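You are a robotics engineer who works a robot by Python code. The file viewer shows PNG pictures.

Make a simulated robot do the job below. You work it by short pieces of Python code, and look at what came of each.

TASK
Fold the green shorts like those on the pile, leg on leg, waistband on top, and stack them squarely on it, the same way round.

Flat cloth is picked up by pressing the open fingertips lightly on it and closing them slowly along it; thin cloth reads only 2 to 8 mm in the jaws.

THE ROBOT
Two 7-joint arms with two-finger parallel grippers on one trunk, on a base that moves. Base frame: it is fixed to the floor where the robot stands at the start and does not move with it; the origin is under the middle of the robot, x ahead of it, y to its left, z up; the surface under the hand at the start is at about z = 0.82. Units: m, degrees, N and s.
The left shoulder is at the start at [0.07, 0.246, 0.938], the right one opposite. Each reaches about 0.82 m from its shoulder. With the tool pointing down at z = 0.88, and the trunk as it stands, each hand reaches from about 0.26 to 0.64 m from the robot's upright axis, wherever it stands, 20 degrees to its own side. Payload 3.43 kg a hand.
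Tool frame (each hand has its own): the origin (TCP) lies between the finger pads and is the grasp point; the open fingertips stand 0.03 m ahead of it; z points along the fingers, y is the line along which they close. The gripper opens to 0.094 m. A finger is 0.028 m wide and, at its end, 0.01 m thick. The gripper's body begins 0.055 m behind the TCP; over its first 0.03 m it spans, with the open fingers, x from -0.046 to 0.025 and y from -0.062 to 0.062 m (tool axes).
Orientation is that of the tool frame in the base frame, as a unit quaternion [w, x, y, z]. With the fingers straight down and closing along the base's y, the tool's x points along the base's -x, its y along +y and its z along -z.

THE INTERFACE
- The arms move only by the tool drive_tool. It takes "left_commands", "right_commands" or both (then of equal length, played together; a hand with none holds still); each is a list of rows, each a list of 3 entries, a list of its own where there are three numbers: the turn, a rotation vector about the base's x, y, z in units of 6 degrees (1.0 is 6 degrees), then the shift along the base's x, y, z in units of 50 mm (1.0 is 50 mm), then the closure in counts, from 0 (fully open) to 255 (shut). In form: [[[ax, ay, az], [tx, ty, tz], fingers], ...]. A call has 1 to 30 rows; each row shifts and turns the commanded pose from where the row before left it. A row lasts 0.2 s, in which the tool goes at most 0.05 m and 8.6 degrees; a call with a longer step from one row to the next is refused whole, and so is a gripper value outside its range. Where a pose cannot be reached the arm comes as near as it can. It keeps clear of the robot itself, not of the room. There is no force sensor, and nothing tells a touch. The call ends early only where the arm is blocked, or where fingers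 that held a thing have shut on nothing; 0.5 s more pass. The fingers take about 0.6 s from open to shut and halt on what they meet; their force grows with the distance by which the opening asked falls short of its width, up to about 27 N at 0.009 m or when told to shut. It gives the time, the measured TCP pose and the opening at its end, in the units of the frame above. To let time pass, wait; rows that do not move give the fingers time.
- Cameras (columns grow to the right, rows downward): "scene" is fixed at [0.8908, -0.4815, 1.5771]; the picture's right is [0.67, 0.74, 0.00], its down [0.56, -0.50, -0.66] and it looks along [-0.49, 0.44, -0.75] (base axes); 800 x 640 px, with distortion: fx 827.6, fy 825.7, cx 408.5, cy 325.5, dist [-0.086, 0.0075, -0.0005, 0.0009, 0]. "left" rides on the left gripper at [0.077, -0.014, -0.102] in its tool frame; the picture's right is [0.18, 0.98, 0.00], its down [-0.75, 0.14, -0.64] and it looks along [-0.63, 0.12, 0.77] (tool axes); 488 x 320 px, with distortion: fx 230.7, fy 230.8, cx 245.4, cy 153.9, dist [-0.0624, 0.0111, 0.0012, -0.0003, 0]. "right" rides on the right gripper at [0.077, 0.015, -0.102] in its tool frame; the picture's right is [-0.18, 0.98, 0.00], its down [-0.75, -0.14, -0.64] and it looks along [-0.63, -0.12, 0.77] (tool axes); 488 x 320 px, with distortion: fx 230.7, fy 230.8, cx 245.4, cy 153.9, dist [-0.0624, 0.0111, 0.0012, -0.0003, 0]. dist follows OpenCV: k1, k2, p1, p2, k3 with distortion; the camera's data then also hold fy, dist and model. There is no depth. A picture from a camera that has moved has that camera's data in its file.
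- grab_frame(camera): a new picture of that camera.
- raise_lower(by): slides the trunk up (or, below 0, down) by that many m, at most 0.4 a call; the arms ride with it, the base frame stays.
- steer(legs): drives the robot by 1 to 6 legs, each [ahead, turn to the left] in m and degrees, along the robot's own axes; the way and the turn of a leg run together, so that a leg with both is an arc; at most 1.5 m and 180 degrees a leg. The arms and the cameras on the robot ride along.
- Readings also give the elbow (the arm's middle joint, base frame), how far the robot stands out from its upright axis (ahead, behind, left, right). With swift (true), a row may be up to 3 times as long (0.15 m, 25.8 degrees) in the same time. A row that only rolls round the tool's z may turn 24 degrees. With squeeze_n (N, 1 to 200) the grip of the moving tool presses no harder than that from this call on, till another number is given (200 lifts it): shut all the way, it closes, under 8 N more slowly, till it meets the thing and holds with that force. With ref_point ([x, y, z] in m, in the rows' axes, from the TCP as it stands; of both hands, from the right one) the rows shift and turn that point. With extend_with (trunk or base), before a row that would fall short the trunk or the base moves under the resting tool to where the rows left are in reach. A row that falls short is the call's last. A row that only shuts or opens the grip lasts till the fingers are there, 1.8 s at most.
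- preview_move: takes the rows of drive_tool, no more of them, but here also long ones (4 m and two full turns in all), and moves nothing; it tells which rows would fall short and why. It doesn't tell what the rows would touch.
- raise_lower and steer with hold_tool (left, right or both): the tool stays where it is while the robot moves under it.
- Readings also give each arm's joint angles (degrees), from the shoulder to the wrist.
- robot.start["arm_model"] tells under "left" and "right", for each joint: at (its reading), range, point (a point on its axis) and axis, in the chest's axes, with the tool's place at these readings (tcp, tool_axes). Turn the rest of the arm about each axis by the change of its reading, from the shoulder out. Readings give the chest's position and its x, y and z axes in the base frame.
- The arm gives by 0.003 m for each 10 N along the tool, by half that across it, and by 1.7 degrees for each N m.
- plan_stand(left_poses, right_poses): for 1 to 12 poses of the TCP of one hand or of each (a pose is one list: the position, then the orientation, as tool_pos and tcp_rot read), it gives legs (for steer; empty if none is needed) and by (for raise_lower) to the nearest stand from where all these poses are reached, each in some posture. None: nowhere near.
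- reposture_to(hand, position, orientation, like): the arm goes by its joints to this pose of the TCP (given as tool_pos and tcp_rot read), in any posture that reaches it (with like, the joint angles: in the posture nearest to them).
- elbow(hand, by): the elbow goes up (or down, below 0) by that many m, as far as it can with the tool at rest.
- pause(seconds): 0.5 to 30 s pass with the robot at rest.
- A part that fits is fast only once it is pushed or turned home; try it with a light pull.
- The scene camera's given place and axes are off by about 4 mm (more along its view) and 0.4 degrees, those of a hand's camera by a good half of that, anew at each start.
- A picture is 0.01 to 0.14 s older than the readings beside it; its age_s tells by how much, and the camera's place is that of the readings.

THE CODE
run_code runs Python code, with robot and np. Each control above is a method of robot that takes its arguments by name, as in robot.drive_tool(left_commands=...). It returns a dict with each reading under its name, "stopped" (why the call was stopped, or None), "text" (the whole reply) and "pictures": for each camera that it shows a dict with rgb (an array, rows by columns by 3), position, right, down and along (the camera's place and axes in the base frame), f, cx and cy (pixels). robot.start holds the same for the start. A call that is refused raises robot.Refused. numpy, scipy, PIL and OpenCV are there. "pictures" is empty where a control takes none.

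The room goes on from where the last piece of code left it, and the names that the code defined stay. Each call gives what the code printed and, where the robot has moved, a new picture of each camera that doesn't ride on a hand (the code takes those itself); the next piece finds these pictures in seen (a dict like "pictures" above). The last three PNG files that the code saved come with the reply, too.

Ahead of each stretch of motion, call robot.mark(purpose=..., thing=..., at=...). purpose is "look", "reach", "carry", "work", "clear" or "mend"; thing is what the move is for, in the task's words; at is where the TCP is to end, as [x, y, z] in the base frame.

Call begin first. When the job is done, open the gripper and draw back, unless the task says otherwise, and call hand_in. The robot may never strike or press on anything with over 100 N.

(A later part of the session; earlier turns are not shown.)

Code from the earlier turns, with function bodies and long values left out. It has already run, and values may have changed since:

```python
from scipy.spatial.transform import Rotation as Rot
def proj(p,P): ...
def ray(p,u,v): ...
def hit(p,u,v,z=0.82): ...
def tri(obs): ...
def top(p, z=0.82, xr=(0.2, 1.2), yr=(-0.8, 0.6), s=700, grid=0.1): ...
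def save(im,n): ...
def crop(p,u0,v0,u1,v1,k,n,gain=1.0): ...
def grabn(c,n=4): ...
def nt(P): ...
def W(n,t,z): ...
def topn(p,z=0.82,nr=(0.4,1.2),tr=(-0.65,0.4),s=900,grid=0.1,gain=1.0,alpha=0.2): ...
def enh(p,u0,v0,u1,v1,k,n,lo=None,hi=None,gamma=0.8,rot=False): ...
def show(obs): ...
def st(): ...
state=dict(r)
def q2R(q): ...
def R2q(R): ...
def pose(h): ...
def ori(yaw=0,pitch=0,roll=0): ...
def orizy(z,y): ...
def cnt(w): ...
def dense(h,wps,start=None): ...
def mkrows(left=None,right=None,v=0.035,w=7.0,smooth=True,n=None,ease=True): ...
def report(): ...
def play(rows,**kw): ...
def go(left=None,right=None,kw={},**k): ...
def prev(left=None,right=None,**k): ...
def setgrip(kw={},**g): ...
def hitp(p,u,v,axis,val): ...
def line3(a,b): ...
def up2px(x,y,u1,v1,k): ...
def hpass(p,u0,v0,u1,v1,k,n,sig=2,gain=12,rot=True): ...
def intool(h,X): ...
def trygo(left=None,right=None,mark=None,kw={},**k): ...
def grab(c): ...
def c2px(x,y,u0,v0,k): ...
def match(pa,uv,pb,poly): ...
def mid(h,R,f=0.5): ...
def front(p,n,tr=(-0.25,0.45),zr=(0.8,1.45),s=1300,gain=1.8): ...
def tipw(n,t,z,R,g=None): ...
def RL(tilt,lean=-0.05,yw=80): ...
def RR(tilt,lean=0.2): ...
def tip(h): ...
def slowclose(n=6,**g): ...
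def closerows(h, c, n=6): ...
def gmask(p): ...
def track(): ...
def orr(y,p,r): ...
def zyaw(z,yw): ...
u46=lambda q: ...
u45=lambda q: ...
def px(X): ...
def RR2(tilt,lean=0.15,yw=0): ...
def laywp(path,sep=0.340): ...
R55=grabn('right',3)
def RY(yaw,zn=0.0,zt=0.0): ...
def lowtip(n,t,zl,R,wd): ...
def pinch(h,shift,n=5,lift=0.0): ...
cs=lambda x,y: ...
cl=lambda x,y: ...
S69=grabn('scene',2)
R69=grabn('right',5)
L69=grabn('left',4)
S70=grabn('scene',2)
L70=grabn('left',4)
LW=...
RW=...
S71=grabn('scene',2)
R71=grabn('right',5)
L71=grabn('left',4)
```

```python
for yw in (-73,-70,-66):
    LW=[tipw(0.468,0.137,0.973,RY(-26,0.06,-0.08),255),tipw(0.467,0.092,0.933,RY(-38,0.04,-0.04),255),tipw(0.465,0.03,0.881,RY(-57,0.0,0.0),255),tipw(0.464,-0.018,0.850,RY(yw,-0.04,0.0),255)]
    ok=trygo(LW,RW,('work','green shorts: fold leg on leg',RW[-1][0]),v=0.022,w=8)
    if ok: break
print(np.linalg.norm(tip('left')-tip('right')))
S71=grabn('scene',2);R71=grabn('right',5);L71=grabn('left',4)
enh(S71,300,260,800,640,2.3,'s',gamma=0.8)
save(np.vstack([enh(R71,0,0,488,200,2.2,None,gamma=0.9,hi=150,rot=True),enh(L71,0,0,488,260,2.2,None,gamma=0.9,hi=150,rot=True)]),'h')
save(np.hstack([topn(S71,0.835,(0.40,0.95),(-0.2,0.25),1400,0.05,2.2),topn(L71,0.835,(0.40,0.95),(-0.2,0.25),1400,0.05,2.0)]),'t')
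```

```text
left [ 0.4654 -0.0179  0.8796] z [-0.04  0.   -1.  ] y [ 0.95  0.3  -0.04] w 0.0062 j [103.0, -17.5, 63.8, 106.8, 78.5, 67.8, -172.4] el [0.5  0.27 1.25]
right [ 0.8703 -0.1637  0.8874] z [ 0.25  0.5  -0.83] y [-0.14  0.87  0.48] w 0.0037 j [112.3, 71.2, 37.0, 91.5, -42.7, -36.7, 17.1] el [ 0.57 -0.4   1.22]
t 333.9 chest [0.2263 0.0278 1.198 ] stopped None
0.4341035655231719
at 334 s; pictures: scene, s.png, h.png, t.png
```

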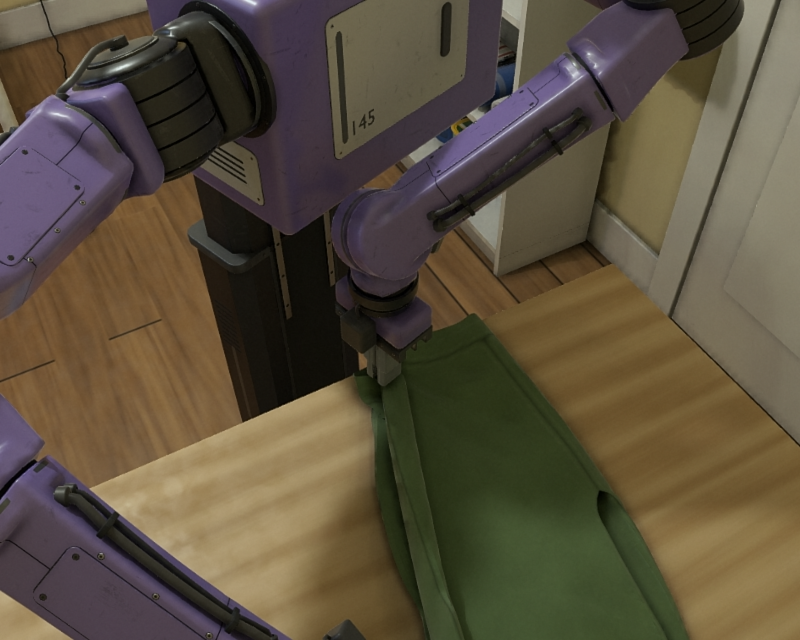

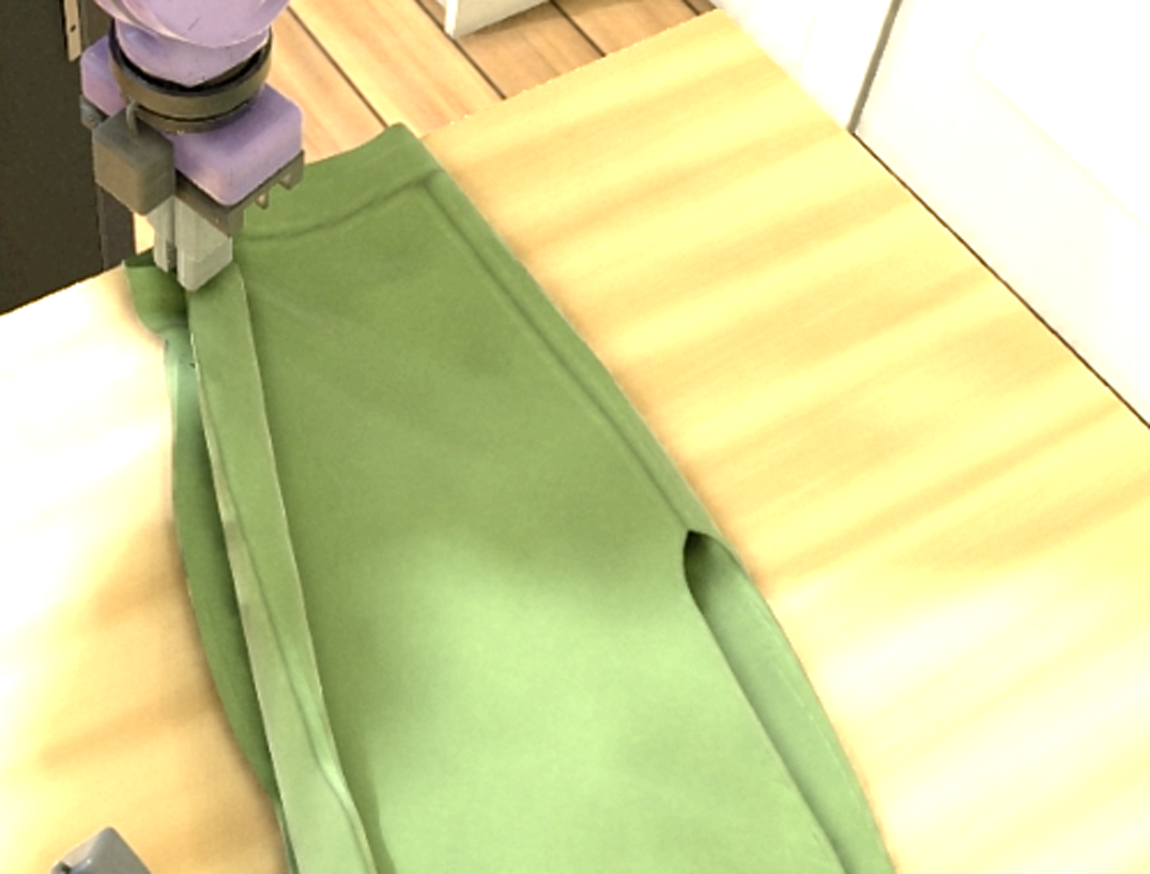

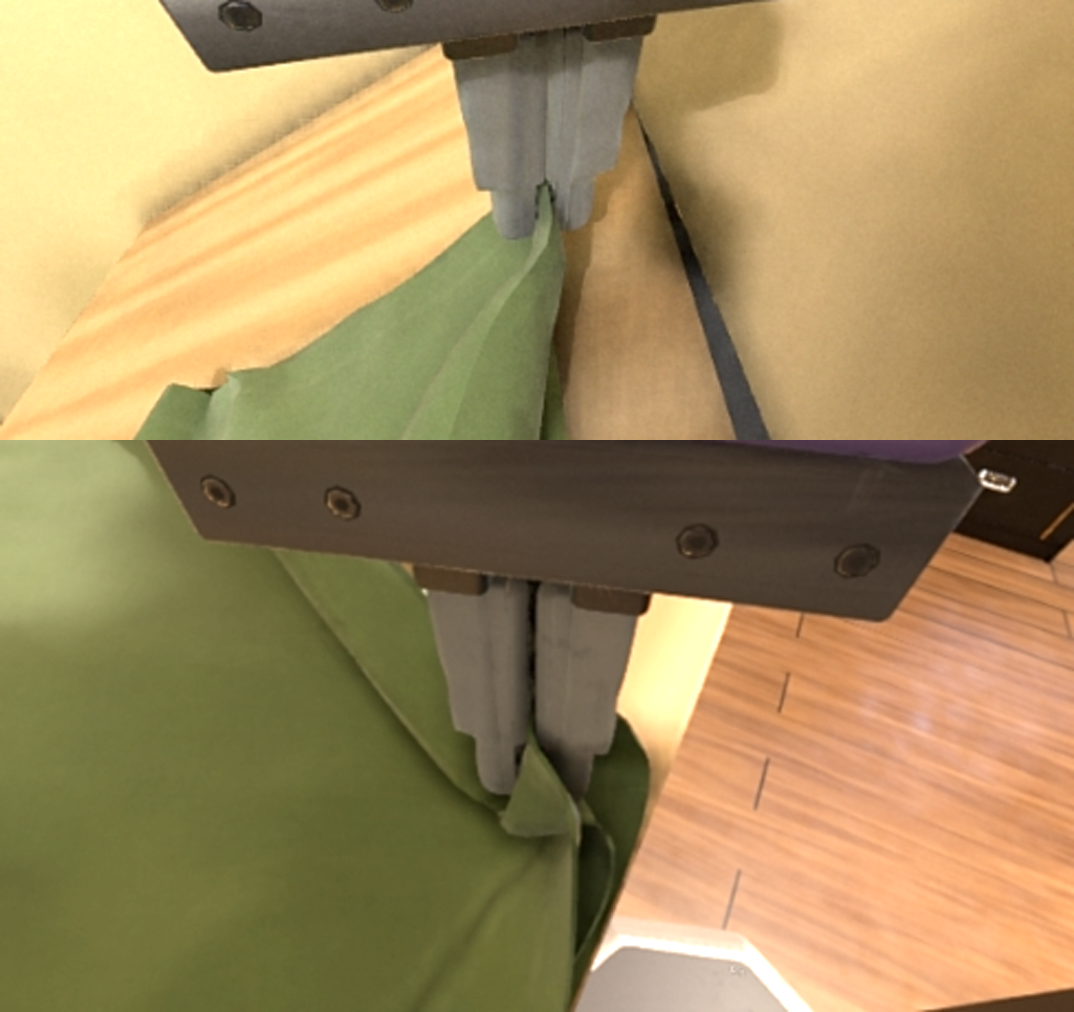

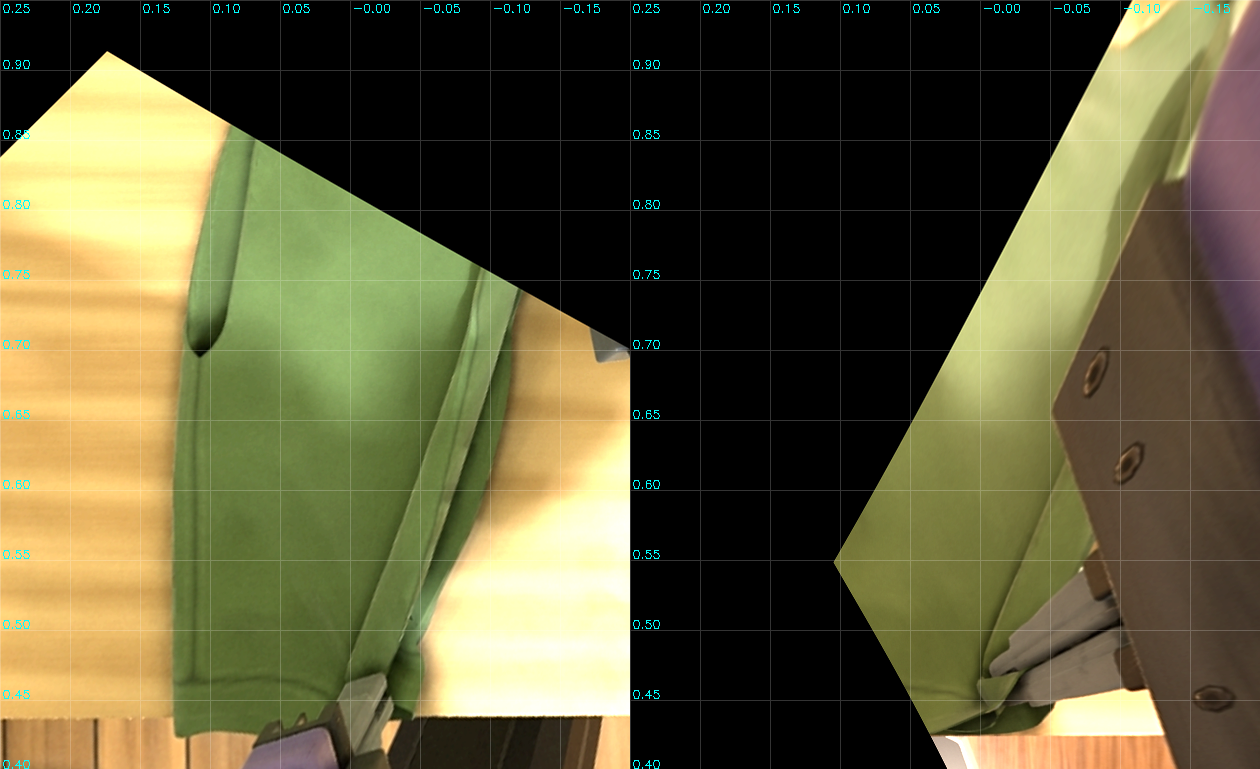

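```python
LW=[tipw(0.466,-0.018,0.846,RY(-70,-0.04,0.0),cnt(0.02)),tipw(0.443,-0.028,0.853,RY(-68,-0.13,-0.04),cnt(0.022)),tipw(0.43,-0.03,0.885,RY(-60,-0.2,-0.05),cnt(0.024)),tipw(0.455,0.0,0.95,RY(-45,-0.1,-0.03),cnt(0.03))]
RW=[tipw(0.876,-0.149,0.859,RY(0,0.3,0.6),cnt(0.02)),tipw(0.875,-0.170,0.868,RY(0,0.3,0.6),cnt(0.022)),tipw(0.868,-0.188,0.895,RY(0,0.28,0.52),cnt(0.024)),tipw(0.83,-0.17,0.96,RY(0,0.2,0.3),cnt(0.03))]
rows=mkrows(LW[:1],RW[:1],n=3,ease=False)
robot.mark(purpose='clear',thing='green shorts, folded leg on leg',at=[float(x) for x in RW[-1][0]])
prev(LW,RW,v=0.018,w=6)
play(rows)
trygo(LW[1:],RW[1:],None,v=0.018,w=6)
S72=grabn('scene',2);R72=grabn('right',5);L72=grabn('left',4)
enh(S72,300,260,800,640,2.3,'s',gamma=0.8)
save(np.vstack([enh(R72,0,0,488,200,2.2,None,gamma=0.9,hi=150,rot=True),enh(L72,0,0,488,260,2.2,None,gamma=0.9,hi=150,rot=True)]),'h')
save(np.hstack([topn(S72,0.835,(0.40,0.95),(-0.22,0.2),1400,0.05,2.2),topn(R72,0.835,(0.40,0.95),(-0.22,0.2),1400,0.05,1.6)]),'t')
```

```text
10 every row is in reach
left [ 0.4664 -0.0183  0.8758] z [-0.04  0.   -1.  ] y [ 0.94  0.34 -0.04] w 0.0204 j [102.4, -17.7, 63.4, 106.3, 78.1, 67.6, -169.7] el [0.5  0.27 1.24]
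right [ 0.8687 -0.1643  0.8838] z [ 0.25  0.5  -0.83] y [-0.14  0.87  0.48] w 0.0197 j [112.0, 71.3, 36.9, 91.6, -42.8, -36.1, 16.8] el [ 0.57 -0.4   1.22]
t 335.2 chest [0.2264 0.0281 1.198 ] stopped None
left [4.578e-01 5.000e-04 9.801e-01] z [-0.1  -0.03 -0.99] y [ 0.7   0.71 -0.09] w 0.0293 j [109.7, -5.6, 76.6, 115.3, 86.1, 77.8, -152.5] el [0.48 0.32 1.29]
right [ 0.8242 -0.1792  0.9883] z [ 0.19  0.28 -0.94] y [-0.06  0.96  0.28] w 0.0297 j [135.3, 83.3, 37.0, 107.9, -62.2, -72.6, 58.2] el [ 0.52 -0.43  1.22]
t 337.7 chest [0.2265 0.0282 1.1975] stopped None
at 338 s; pictures: scene, s.png, h.png, t.png
```

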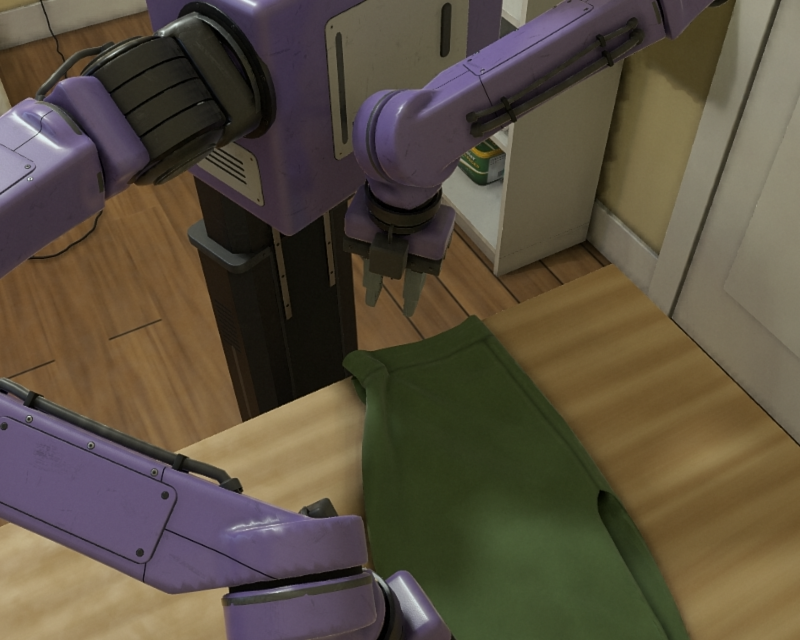

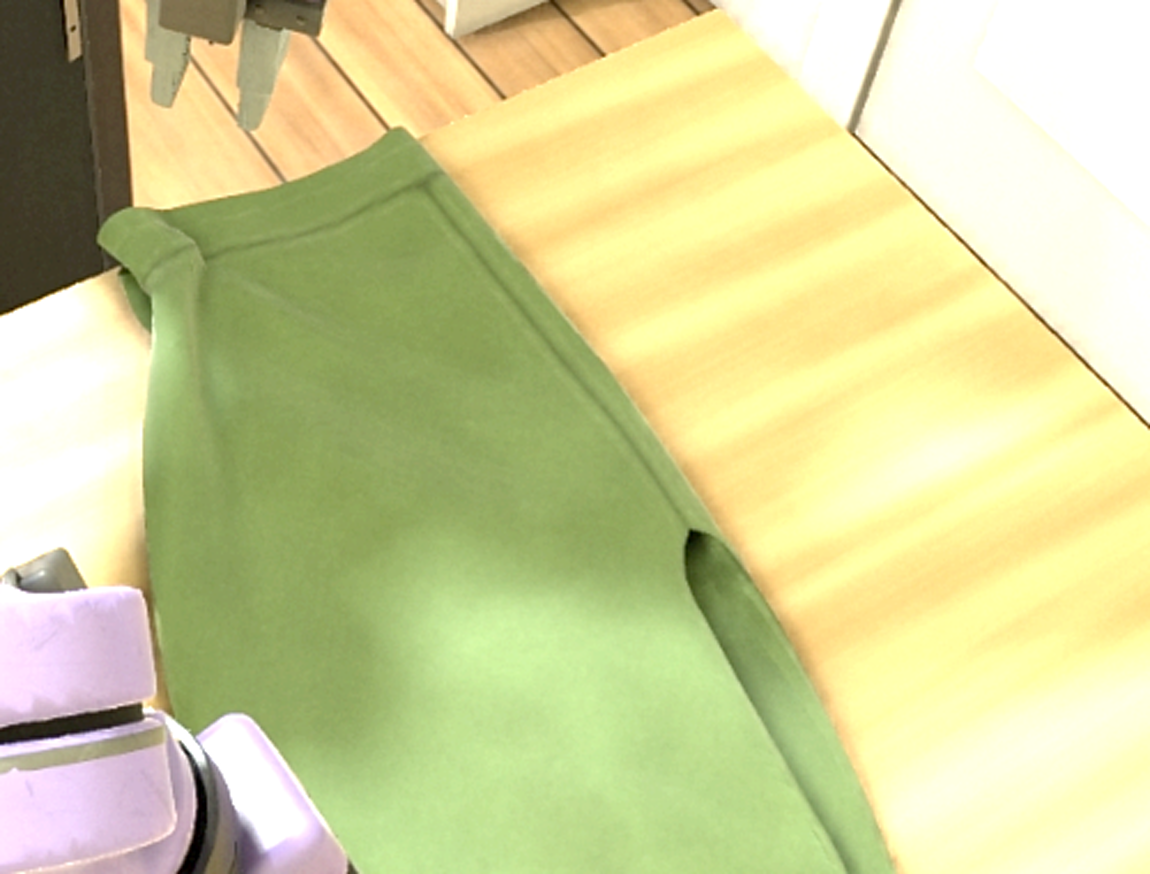

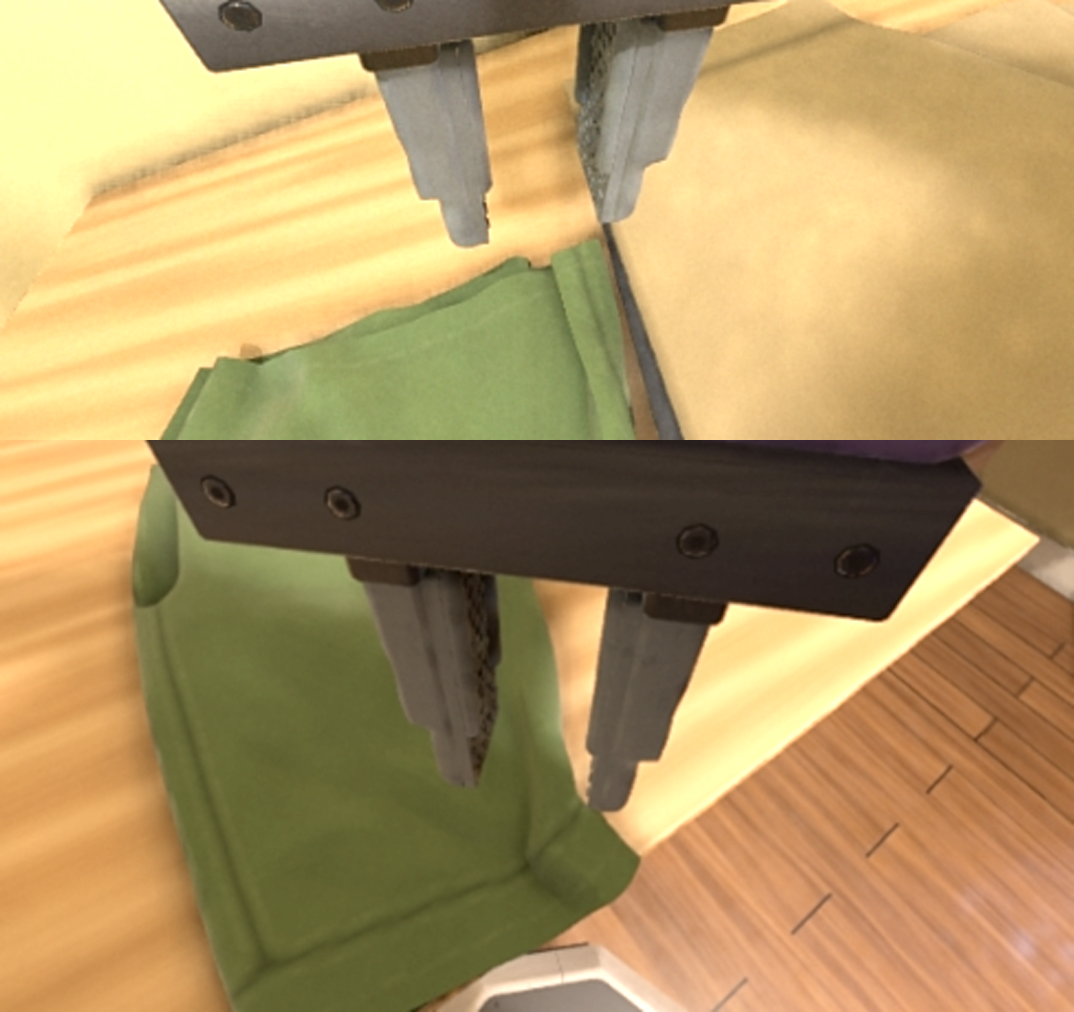

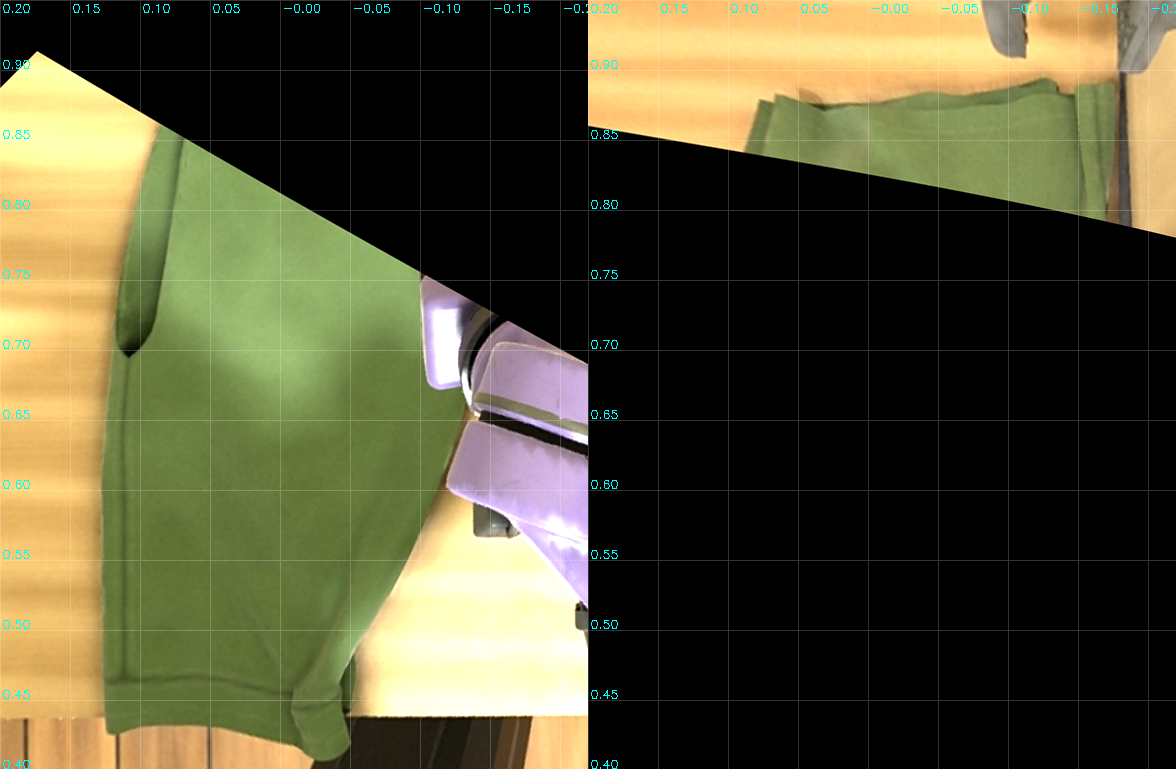

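```python
enh(R72,180,20,420,130,5,'r',gamma=1.0,hi=150,rot=True)
cs=lambda x,y:(S72,*c2px(x,y,300,260,2.3)); cl=lambda x,y:(L72,*up2px(x,y-440,488,260,2.2))
print('dark line/centre seam');show([cs(430,183),cl(266,968)])
print('outer corner');show([cs(99,238),cl(640,860)])
print('dark line bend');show([cs(200,262),cl(530,866)])
print('crotch');show([cs(692,531),cl(146,606)])
for p,uv in ((L72,up2px(700,815-440,488,260,2.2)),(L72,up2px(900,655-440,488,260,2.2)),(S72,c2px(560,78,300,260,2.3)),(S72,c2px(60,293,300,260,2.3)),(R55,(318,30)),(R55,(318,150))): print('edge',nt(hit(p,*uv,0.82)))
```

```text
dark line/centre seam
[0.4716 0.1121 0.841 ] [array([-0.3,  0.1]), array([ 0.5, -0.1])]
outer corner
[ 0.4215 -0.0507  0.8408] [array([-0.9, -0.3]), array([1., 0.])]
dark line bend
[ 0.4502 -0.0083  0.8268] [array([0.1, 0. ]), array([-0.1,  0. ])]
crotch
[0.7005 0.1076 0.8463] [array([ 3.5, -1.9]), array([-3.5, -0.1])]
edge [ 0.4223 -0.1056  0.82  ]
edge [ 0.4248 -0.3275  0.82  ]
edge [0.4276 0.2265 0.82  ]
edge [ 0.4289 -0.0763  0.82  ]
edge [ 0.4279 -0.0756  0.82  ]
edge [0.4266 0.0201 0.82  ]
at 338 s; pictures: r.png
```

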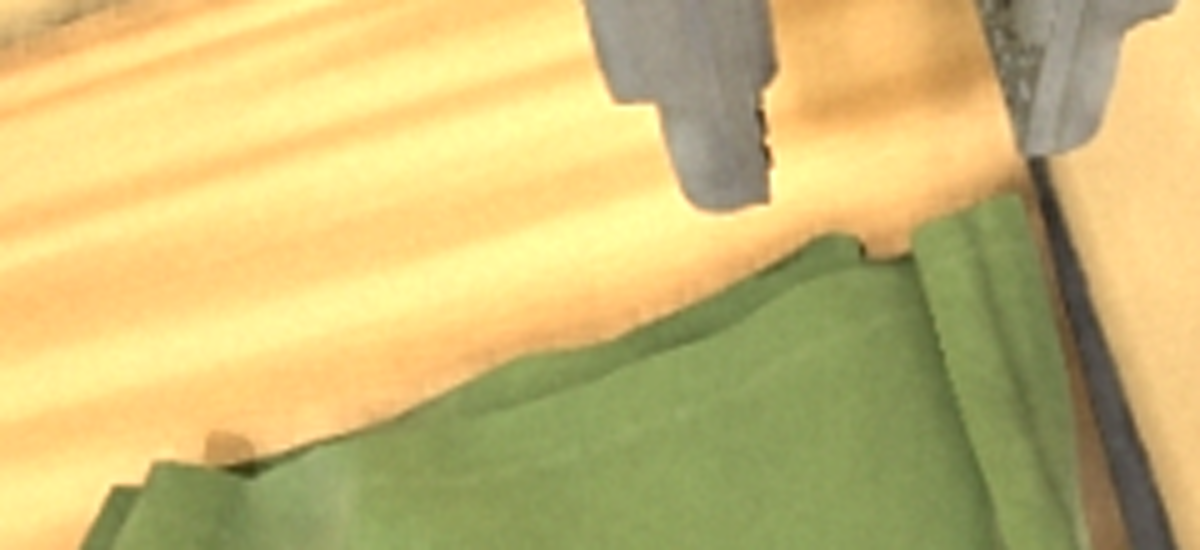

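```python
robot.mark(purpose='reach',thing='waistband of the green shorts',at=[float(x) for x in W(0.45,0.04,0.85)])
r=robot.steer(legs=[[-0.05,-20],[-0.097,0]]);state.update(r);print(r['text'][-160:]);report()
def RT(a,l):
    """closing in the n-z plane, -y finger far/upper, camera on the right; a: forward tilt, l: fingers lean to the left"""
    a=np.radians(a);l=np.radians(l)
    return orizy((np.cos(l)*np.sin(a),np.sin(l),-np.cos(l)*np.cos(a)),(-np.cos(a),0,-np.sin(a)))
def upw(n,t,z,R,wd,g=None):
    """waypoint by the pad-side end of the upper (-y) finger"""
    M=R.as_matrix();return (W(n,t,z)+M[:,1]*wd/2-0.03*M[:,2],R,cnt(wd) if g is None else g)
S73=grabn('scene',3)
save(topn(S73,0.835,(0.38,0.95),(-0.22,0.2),1700,0.05,2.2),'t')
```

```text
out: [0.52, 0.27, 0.31, 0.6]
chest position: [0.0837, 0.0009, 1.1974]
chest axes: [[0.9721, -0.2345, -0.0012], [0.2345, 0.9721, 0.0004], [0.0011, -0.0007, 1.0]]
left [ 0.289  -0.0853  0.9797] z [-0.1   0.01 -0.99] y [ 0.9   0.43 -0.09] w 0.0293 j [109.7, -5.7, 76.6, 115.3, 86.1, 77.9, -152.5] el [0.42 0.21 1.29]
right [ 0.5724 -0.3796  0.9872] z [ 0.28  0.2  -0.94] y [0.27 0.92 0.28] w 0.0297 j [135.3, 83.2, 36.9, 107.7, -62.1, -72.3, 58.1] el [ 0.2  -0.51  1.22]
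t 340.6 chest [0.0813 0.02   1.1974] stopped None
at 341 s; pictures: scene, t.png
```

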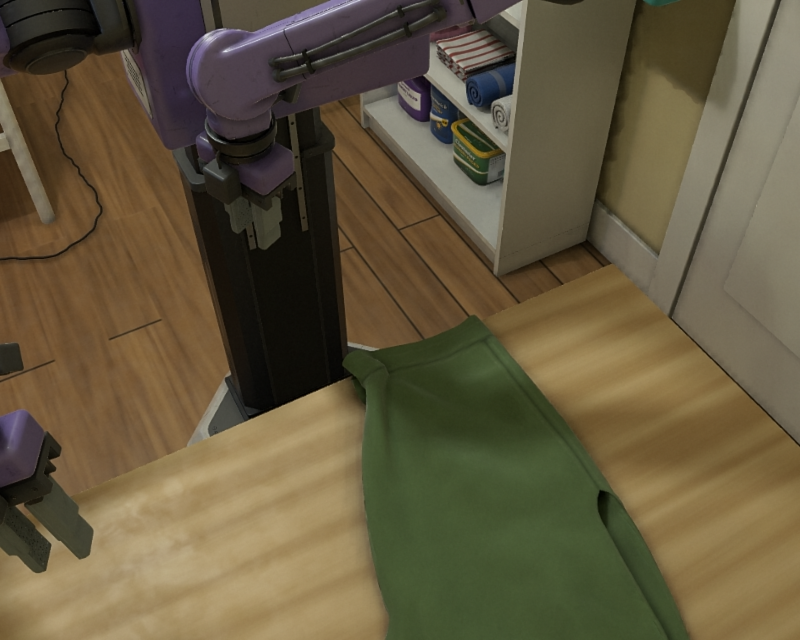

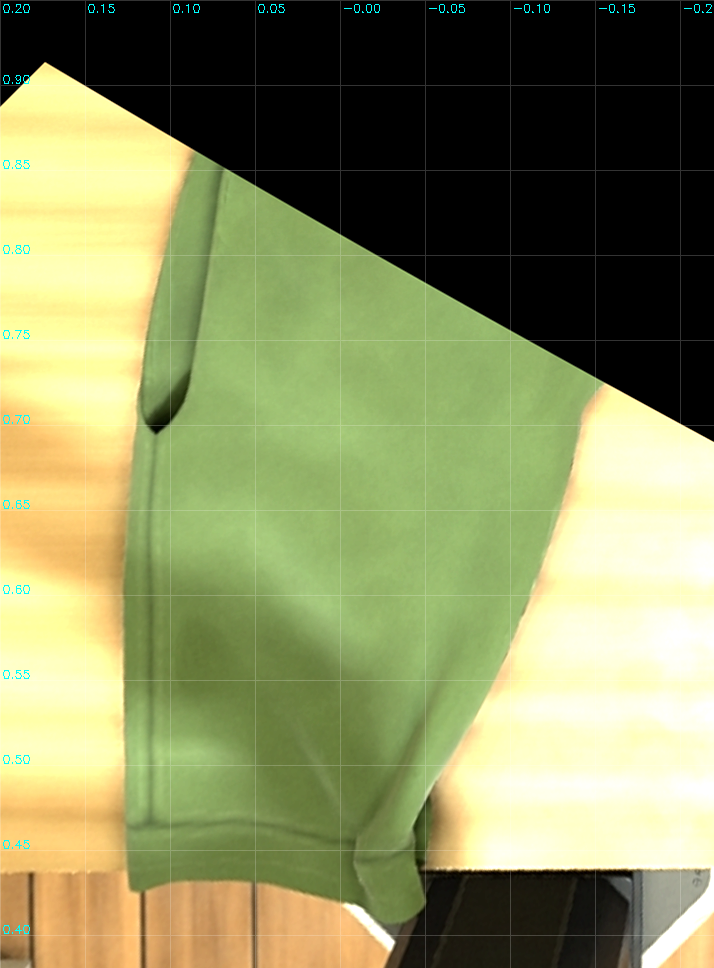

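```python
TL,TR=0.099,-0.022
RLa,RRa=RT(55,-15),RT(55,15)
LW=[tipw(0.35,0.05,0.935,RY(5,0.3,-0.1),cnt(0.06)),upw(0.425,TL+0.012,0.92,RT(45,-15)*Rot.from_rotvec([0,0,np.radians(20)]),0.09),upw(0.438,TL,0.875,RLa,0.09)]
RW=[tipw(0.50,-0.23,0.95,RY(35,0.5,0.25),cnt(0.06)),upw(0.435,TR-0.05,0.925,RT(48,15)*Rot.from_rotvec([0,0,np.radians(12)]),0.09),upw(0.438,TR,0.875,RRa,0.09)]
LW2=[upw(0.468,TL,0.8275,RLa,0.09),upw(0.431,TL,0.8275,RLa,0.09),upw(0.428,TL,0.832,RLa,0.009,255)]
RW2=[upw(0.468,TR,0.8275,RRa,0.09),upw(0.431,TR,0.8275,RRa,0.09),upw(0.428,TR,0.832,RRa,0.009,255)]
prev(LW+LW2,RW+RW2,v=0.05,w=8.5)
def two(path,tl,tr,l=15):
    return [tipw(n_,tl+dt,z_,RT(a,-l),255) for n_,dt,z_,a in path],[tipw(n_,tr+dt,z_,RT(a,l),255) for n_,dt,z_,a in path]
F=[(0.36,0,0.97,35),(0.40,0,1.04,12),(0.46,0,1.04,0),(0.56,0,0.95,-10),(0.66,0,0.855,-15)]
a,b=two(F,TL,TR)
prev(LW+LW2+a,RW+RW2+b,v=0.12,w=22)
```

```text
23 left hand would fall short: row 4, 5, 6, 7, 8, 9, 10, 11, 12, 13, 14, 15, 16, 17, 18, 19 (row 4: the arm would meet the robot's body; short by 0.017 m and 8.0 degrees; another posture of the arm reaches the last pose; with extend_with the robot looks for a place from which the rows are in reach)
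right hand would fall short: row 10, 11, 12, 13, 14, 15, 16, 17, 18 (row 10: joint 4 at its end (1 is at the shoulder); short by 0.005 m and 1.0 degrees; the last pose is in reach with the trunk moved by 0.05 m; with extend_with the robot looks for a place from which the rows are in reach)
15 left hand would fall short: row 2, 3, 4, 5, 6, 7, 8, 9, 10, 11, 12 (row 2: the arm would meet the robot's body; short by 0.021 m and 11.0 degrees; another posture of the arm reaches the last pose; with extend_with the robot looks for a place from which the rows are in reach)
right hand would fall short: row 5, 6, 7, 8, 9, 10, 11, 12 (row 5: joint 4 at its end (1 is at the shoulder); short by 0.058 m and 17.0 degrees; another posture of the arm reaches the last pose; with extend_with the robot looks for a place from which the rows are in reach)
at 341 s; pictures: scene
```

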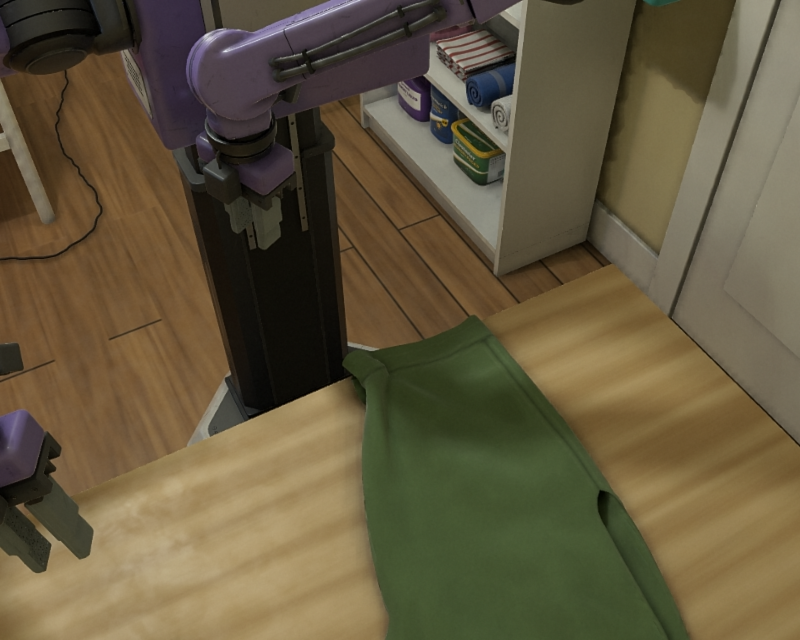

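```python
def sh(Wp,dn=0,dz=0): return [(p+W(dn,0,dz),R,g) for p,R,g in Wp]
def wd_(h,Wp,dz=0):
    s=np.array([0.151,0.266 if h=='left' else -0.226,1.197+dz])
    return [(np.round(nt(p-0.19*R.as_matrix()[:,2]),2).tolist(),round(float(np.linalg.norm(nt(p-0.19*R.as_matrix()[:,2])-s)),3)) for p,R,g in Wp]
rz=lambda d:Rot.from_rotvec([0,0,np.radians(d)])
LL=12
RLa,RRa=RT(52,-LL),RT(52,LL)
LW=[tipw(0.37,0.02,0.92,RY(0,0.15,-0.1),cnt(0.06)),upw(0.425,TL,0.885,RT(30,-10)*rz(30),0.09),upw(0.44,TL,0.865,RLa,0.09)]
RW=[tipw(0.48,-0.22,0.93,RY(35,0.35,0.2),cnt(0.06)),upw(0.43,TR-0.045,0.885,RT(38,LL)*rz(15),0.09),upw(0.44,TR,0.865,RRa,0.09)]
LW2=[upw(0.468,TL,0.8275,RLa,0.09),upw(0.431,TL,0.8275,RLa,0.09),upw(0.428,TL,0.832,RLa,0.009,255)]
RW2=[upw(0.468,TR,0.8275,RRa,0.09),upw(0.431,TR,0.8275,RRa,0.09),upw(0.428,TR,0.832,RRa,0.009,255)]
F=[(0.41,0,0.87,22),(0.395,0,0.95,2),(0.385,0,1.035,-6),(0.46,0,1.04,-8),(0.56,0,0.95,-10),(0.66,0,0.855,-10)]
a,b=two(F,TL,TR,LL)
for dz in (0,0.058):
    print(wd_('left',LW+LW2+a,dz));print(wd_('right',RW+RW2+b,dz))
    prev(sh(LW+LW2,0,-dz),sh(RW+RW2,0,-dz),v=0.05,w=8.5)
    prev(sh(LW+LW2+a,0,-dz),sh(RW+RW2+b,0,-dz),v=0.07,w=12)
```

```text
[([0.34, 0.04, 1.14], 0.298), ([0.28, 0.16, 1.05], 0.226), ([0.24, 0.14, 0.96], 0.28), ([0.27, 0.14, 0.92], 0.321), ([0.23, 0.14, 0.92], 0.31), ([0.26, 0.14, 0.96], 0.285), ([0.33, 0.14, 1.07], 0.251), ([0.39, 0.14, 1.17], 0.268), ([0.41, 0.14, 1.25], 0.288), ([0.49, 0.14, 1.25], 0.364), ([0.6, 0.14, 1.16], 0.464), ([0.7, 0.14, 1.07], 0.575)]
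[([0.41, -0.26, 1.13], 0.267), ([0.26, -0.1, 1.03], 0.236), ([0.24, -0.07, 0.96], 0.298), ([0.27, -0.07, 0.92], 0.337), ([0.23, -0.07, 0.92], 0.326), ([0.26, -0.07, 0.96], 0.303), ([0.33, -0.07, 1.07], 0.27), ([0.39, -0.07, 1.17], 0.286), ([0.41, -0.07, 1.25], 0.306), ([0.49, -0.07, 1.25], 0.378), ([0.6, -0.07, 1.16], 0.475), ([0.7, -0.07, 1.07], 0.584)]
23 left hand would fall short: row 12, 13, 14, 15, 16, 17 (row 12: joint 4 at its end (1 is at the shoulder); short by 0.008 m and 4.0 degrees; another posture of the arm reaches the last pose; with extend_with the robot looks for a place from which the rows are in reach)
right hand would fall short: row 10, 11, 12, 13, 14, 15, 16, 17 (row 10: joint 4 at its end (1 is at the shoulder); short by 0.019 m and 5.0 degrees; the last pose is in reach with the trunk moved by -0.45 m; with extend_with the robot looks for a place from which the rows are in reach)
27 left hand would fall short: row 9, 10, 11, 12, 13, 14, 15, 16, 18, 19, 20, 21, 22 (row 9: joint 4 at its end (1 is at the shoulder); short by 0.018 m and 9.0 degrees; another posture of the arm reaches the last pose; with extend_with the robot looks for a place from which the rows are in reach)
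right hand would fall short: row 7, 8, 9, 10, 11, 12, 13, 14, 15, 16, 17, 18 (row 7: joint 4 at its end (1 is at the shoulder); short by 0.01 m and 2.0 degrees; another posture of the arm reaches the last pose; with extend_with the robot looks for a place from which the rows are in reach)
[([0.34, 0.04, 1.14], 0.315), ([0.28, 0.16, 1.05], 0.267), ([0.24, 0.14, 0.96], 0.33), ([0.27, 0.14, 0.92], 0.372), ([0.23, 0.14, 0.92], 0.362), ([0.26, 0.14, 0.96], 0.335), ([0.33, 0.14, 1.07], 0.285), ([0.39, 0.14, 1.17], 0.281), ([0.41, 0.14, 1.25], 0.284), ([0.49, 0.14, 1.25], 0.36), ([0.6, 0.14, 1.16], 0.472), ([0.7, 0.14, 1.07], 0.59)]
[([0.41, -0.26, 1.13], 0.287), ([0.26, -0.1, 1.03], 0.28), ([0.24, -0.07, 0.96], 0.345), ([0.27, -0.07, 0.92], 0.386), ([0.23, -0.07, 0.92], 0.376), ([0.26, -0.07, 0.96], 0.35), ([0.33, -0.07, 1.07], 0.302), ([0.39, -0.07, 1.17], 0.298), ([0.41, -0.07, 1.25], 0.301), ([0.49, -0.07, 1.25], 0.374), ([0.6, -0.07, 1.16], 0.483), ([0.7, -0.07, 1.07], 0.599)]
23 every row is in reach
27 every row is in reach
at 341 s; pictures: scene
```

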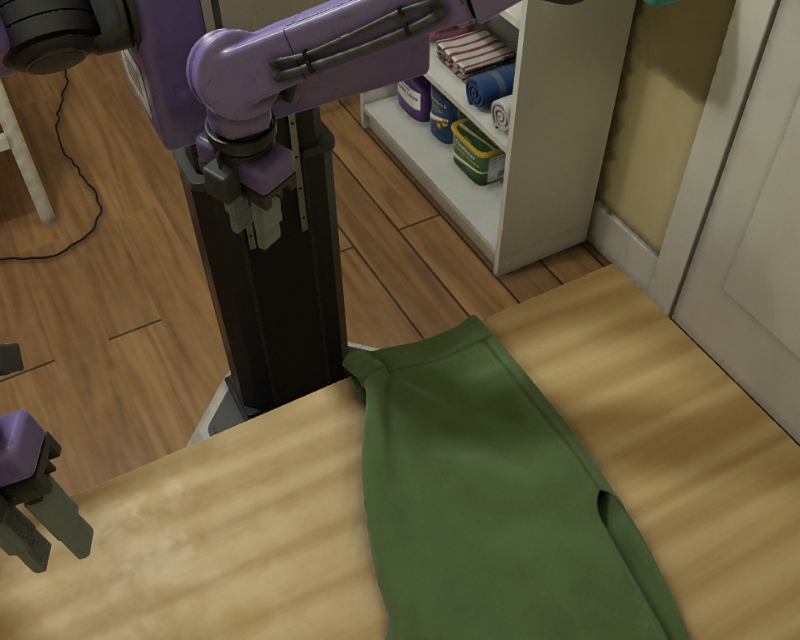

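```python
robot.mark(purpose='reach',thing='waistband of the green shorts',at=[float(x) for x in RW[-1][0]])
r=robot.raise_lower(by=0.058);state.update(r)
ok=trygo(LW,RW,('reach','waistband of the green shorts',RW[-1][0]),v=0.04,w=8.3)
S74=grabn('scene',2);R74=grabn('right',5);L74=grabn('left',5)
enh(S74,200,180,620,480,2.6,'s',gamma=0.8)
save(np.vstack([enh(R74,0,0,488,220,2.2,None,gamma=0.9,hi=130),enh(L74,0,0,488,220,2.2,None,gamma=0.9,hi=130)]),'h')
```

```text
left [0.3893 0.1051 0.8491] z [ 0.77 -0.21 -0.6 ] y [-0.62  0.   -0.79] w 0.0893 j [67.0, 31.1, 41.6, 127.9, -51.9, 104.4, 6.8] el [0.38 0.4  1.14]
right [ 0.3886 -0.0278  0.849 ] z [ 0.77  0.21 -0.6 ] y [-0.62  0.01 -0.79] w 0.0886 j [73.5, 15.1, 37.8, 124.3, -152.3, -109.8, 84.8] el [ 0.41 -0.29  1.15]
t 346.6 chest [0.0799 0.0205 1.2564] stopped None
at 347 s; pictures: scene, s.png, h.png
```

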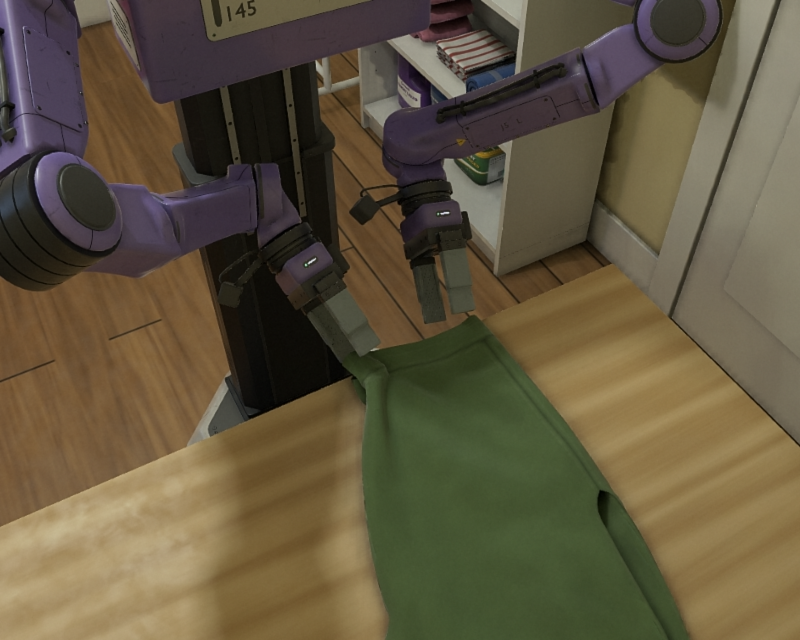

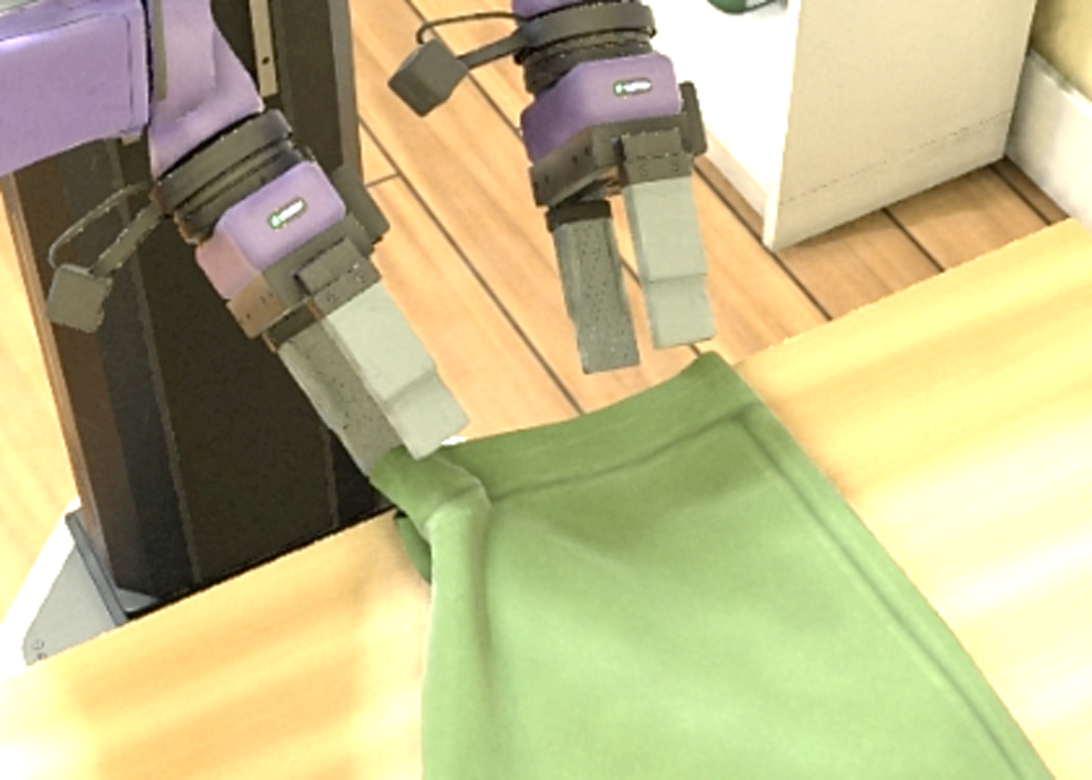

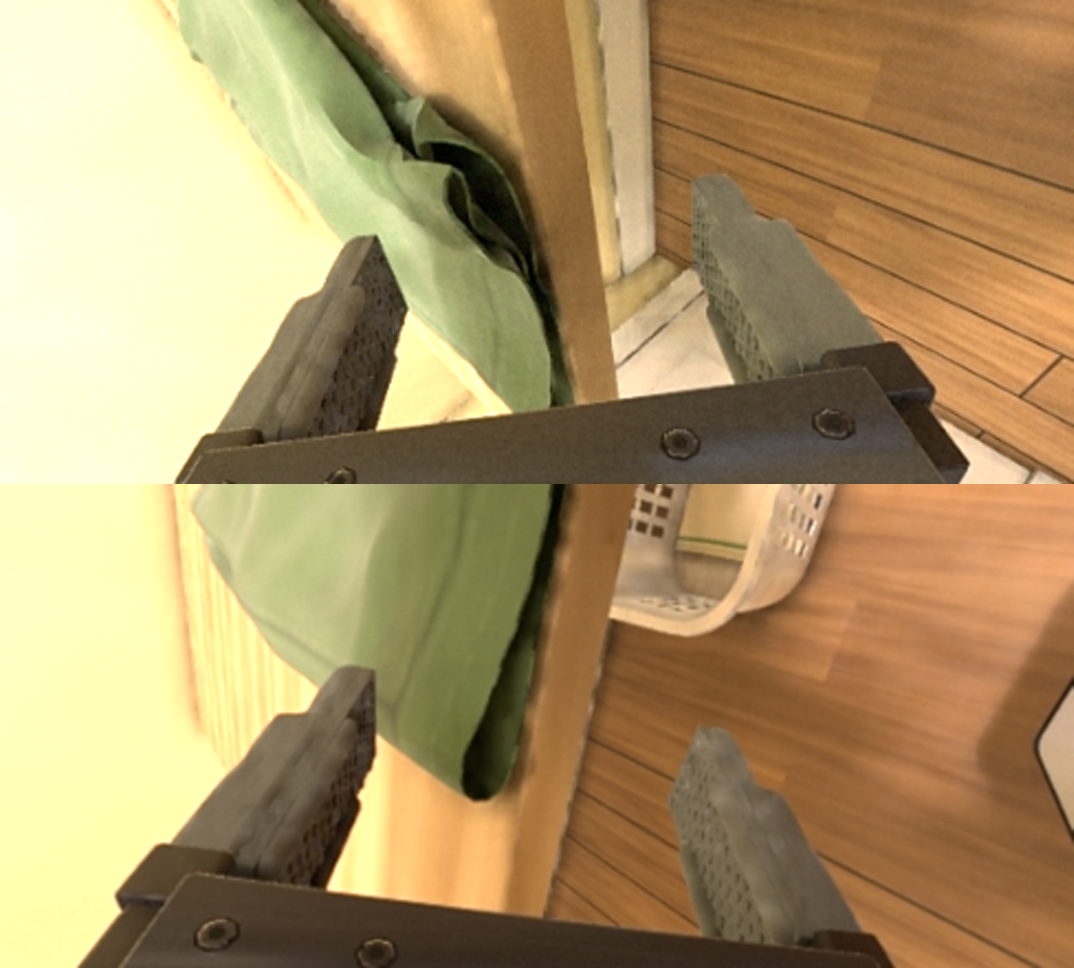

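```python
LW2=[upw(0.476,TL,0.842,RLa,0.09),upw(0.477,TL,0.8272,RLa,0.09),upw(0.472,TL,0.8268,RLa,0.09),upw(0.433,TL,0.8268,RLa,0.09)]
RW2=[upw(0.470,TR,0.845,RRa,0.09),upw(0.472,TR,0.8275,RRa,0.09),upw(0.467,TR,0.8270,RRa,0.09),upw(0.431,TR,0.8270,RRa,0.09)]
ok=trygo(LW2,RW2,('reach','waistband of the green shorts',RW2[-1][0]),v=0.011,smooth=False)
print(nt(LW2[-1][0]),nt(RW2[-1][0]))
S75=grabn('scene',2);R75=grabn('right',5);L75=grabn('left',5)
enh(S75,200,180,620,480,2.6,'s',gamma=0.8)
save(np.vstack([enh(R75,0,0,488,220,2.2,None,gamma=0.9,hi=130),enh(L75,0,0,488,220,2.2,None,gamma=0.9,hi=130)]),'h')
```

```text
left [0.3831 0.1054 0.8097] z [ 0.78 -0.21 -0.59] y [-0.61 -0.01 -0.79] w 0.0899 j [62.2, 28.4, 40.2, 120.6, -54.8, 102.8, 11.4] el [0.37 0.39 1.11]
right [ 0.3823 -0.028   0.8104] z [ 0.77  0.21 -0.6 ] y [-0.61 -0.01 -0.79] w 0.0893 j [72.6, 6.5, 31.8, 117.5, -149.4, -109.8, 92.8] el [ 0.42 -0.25  1.14]
t 349.4 chest [0.0801 0.0203 1.2545] stopped None
[0.3822 0.1052 0.8094] [ 0.3802 -0.0282  0.8096]
at 350 s; pictures: scene, s.png, h.png
```

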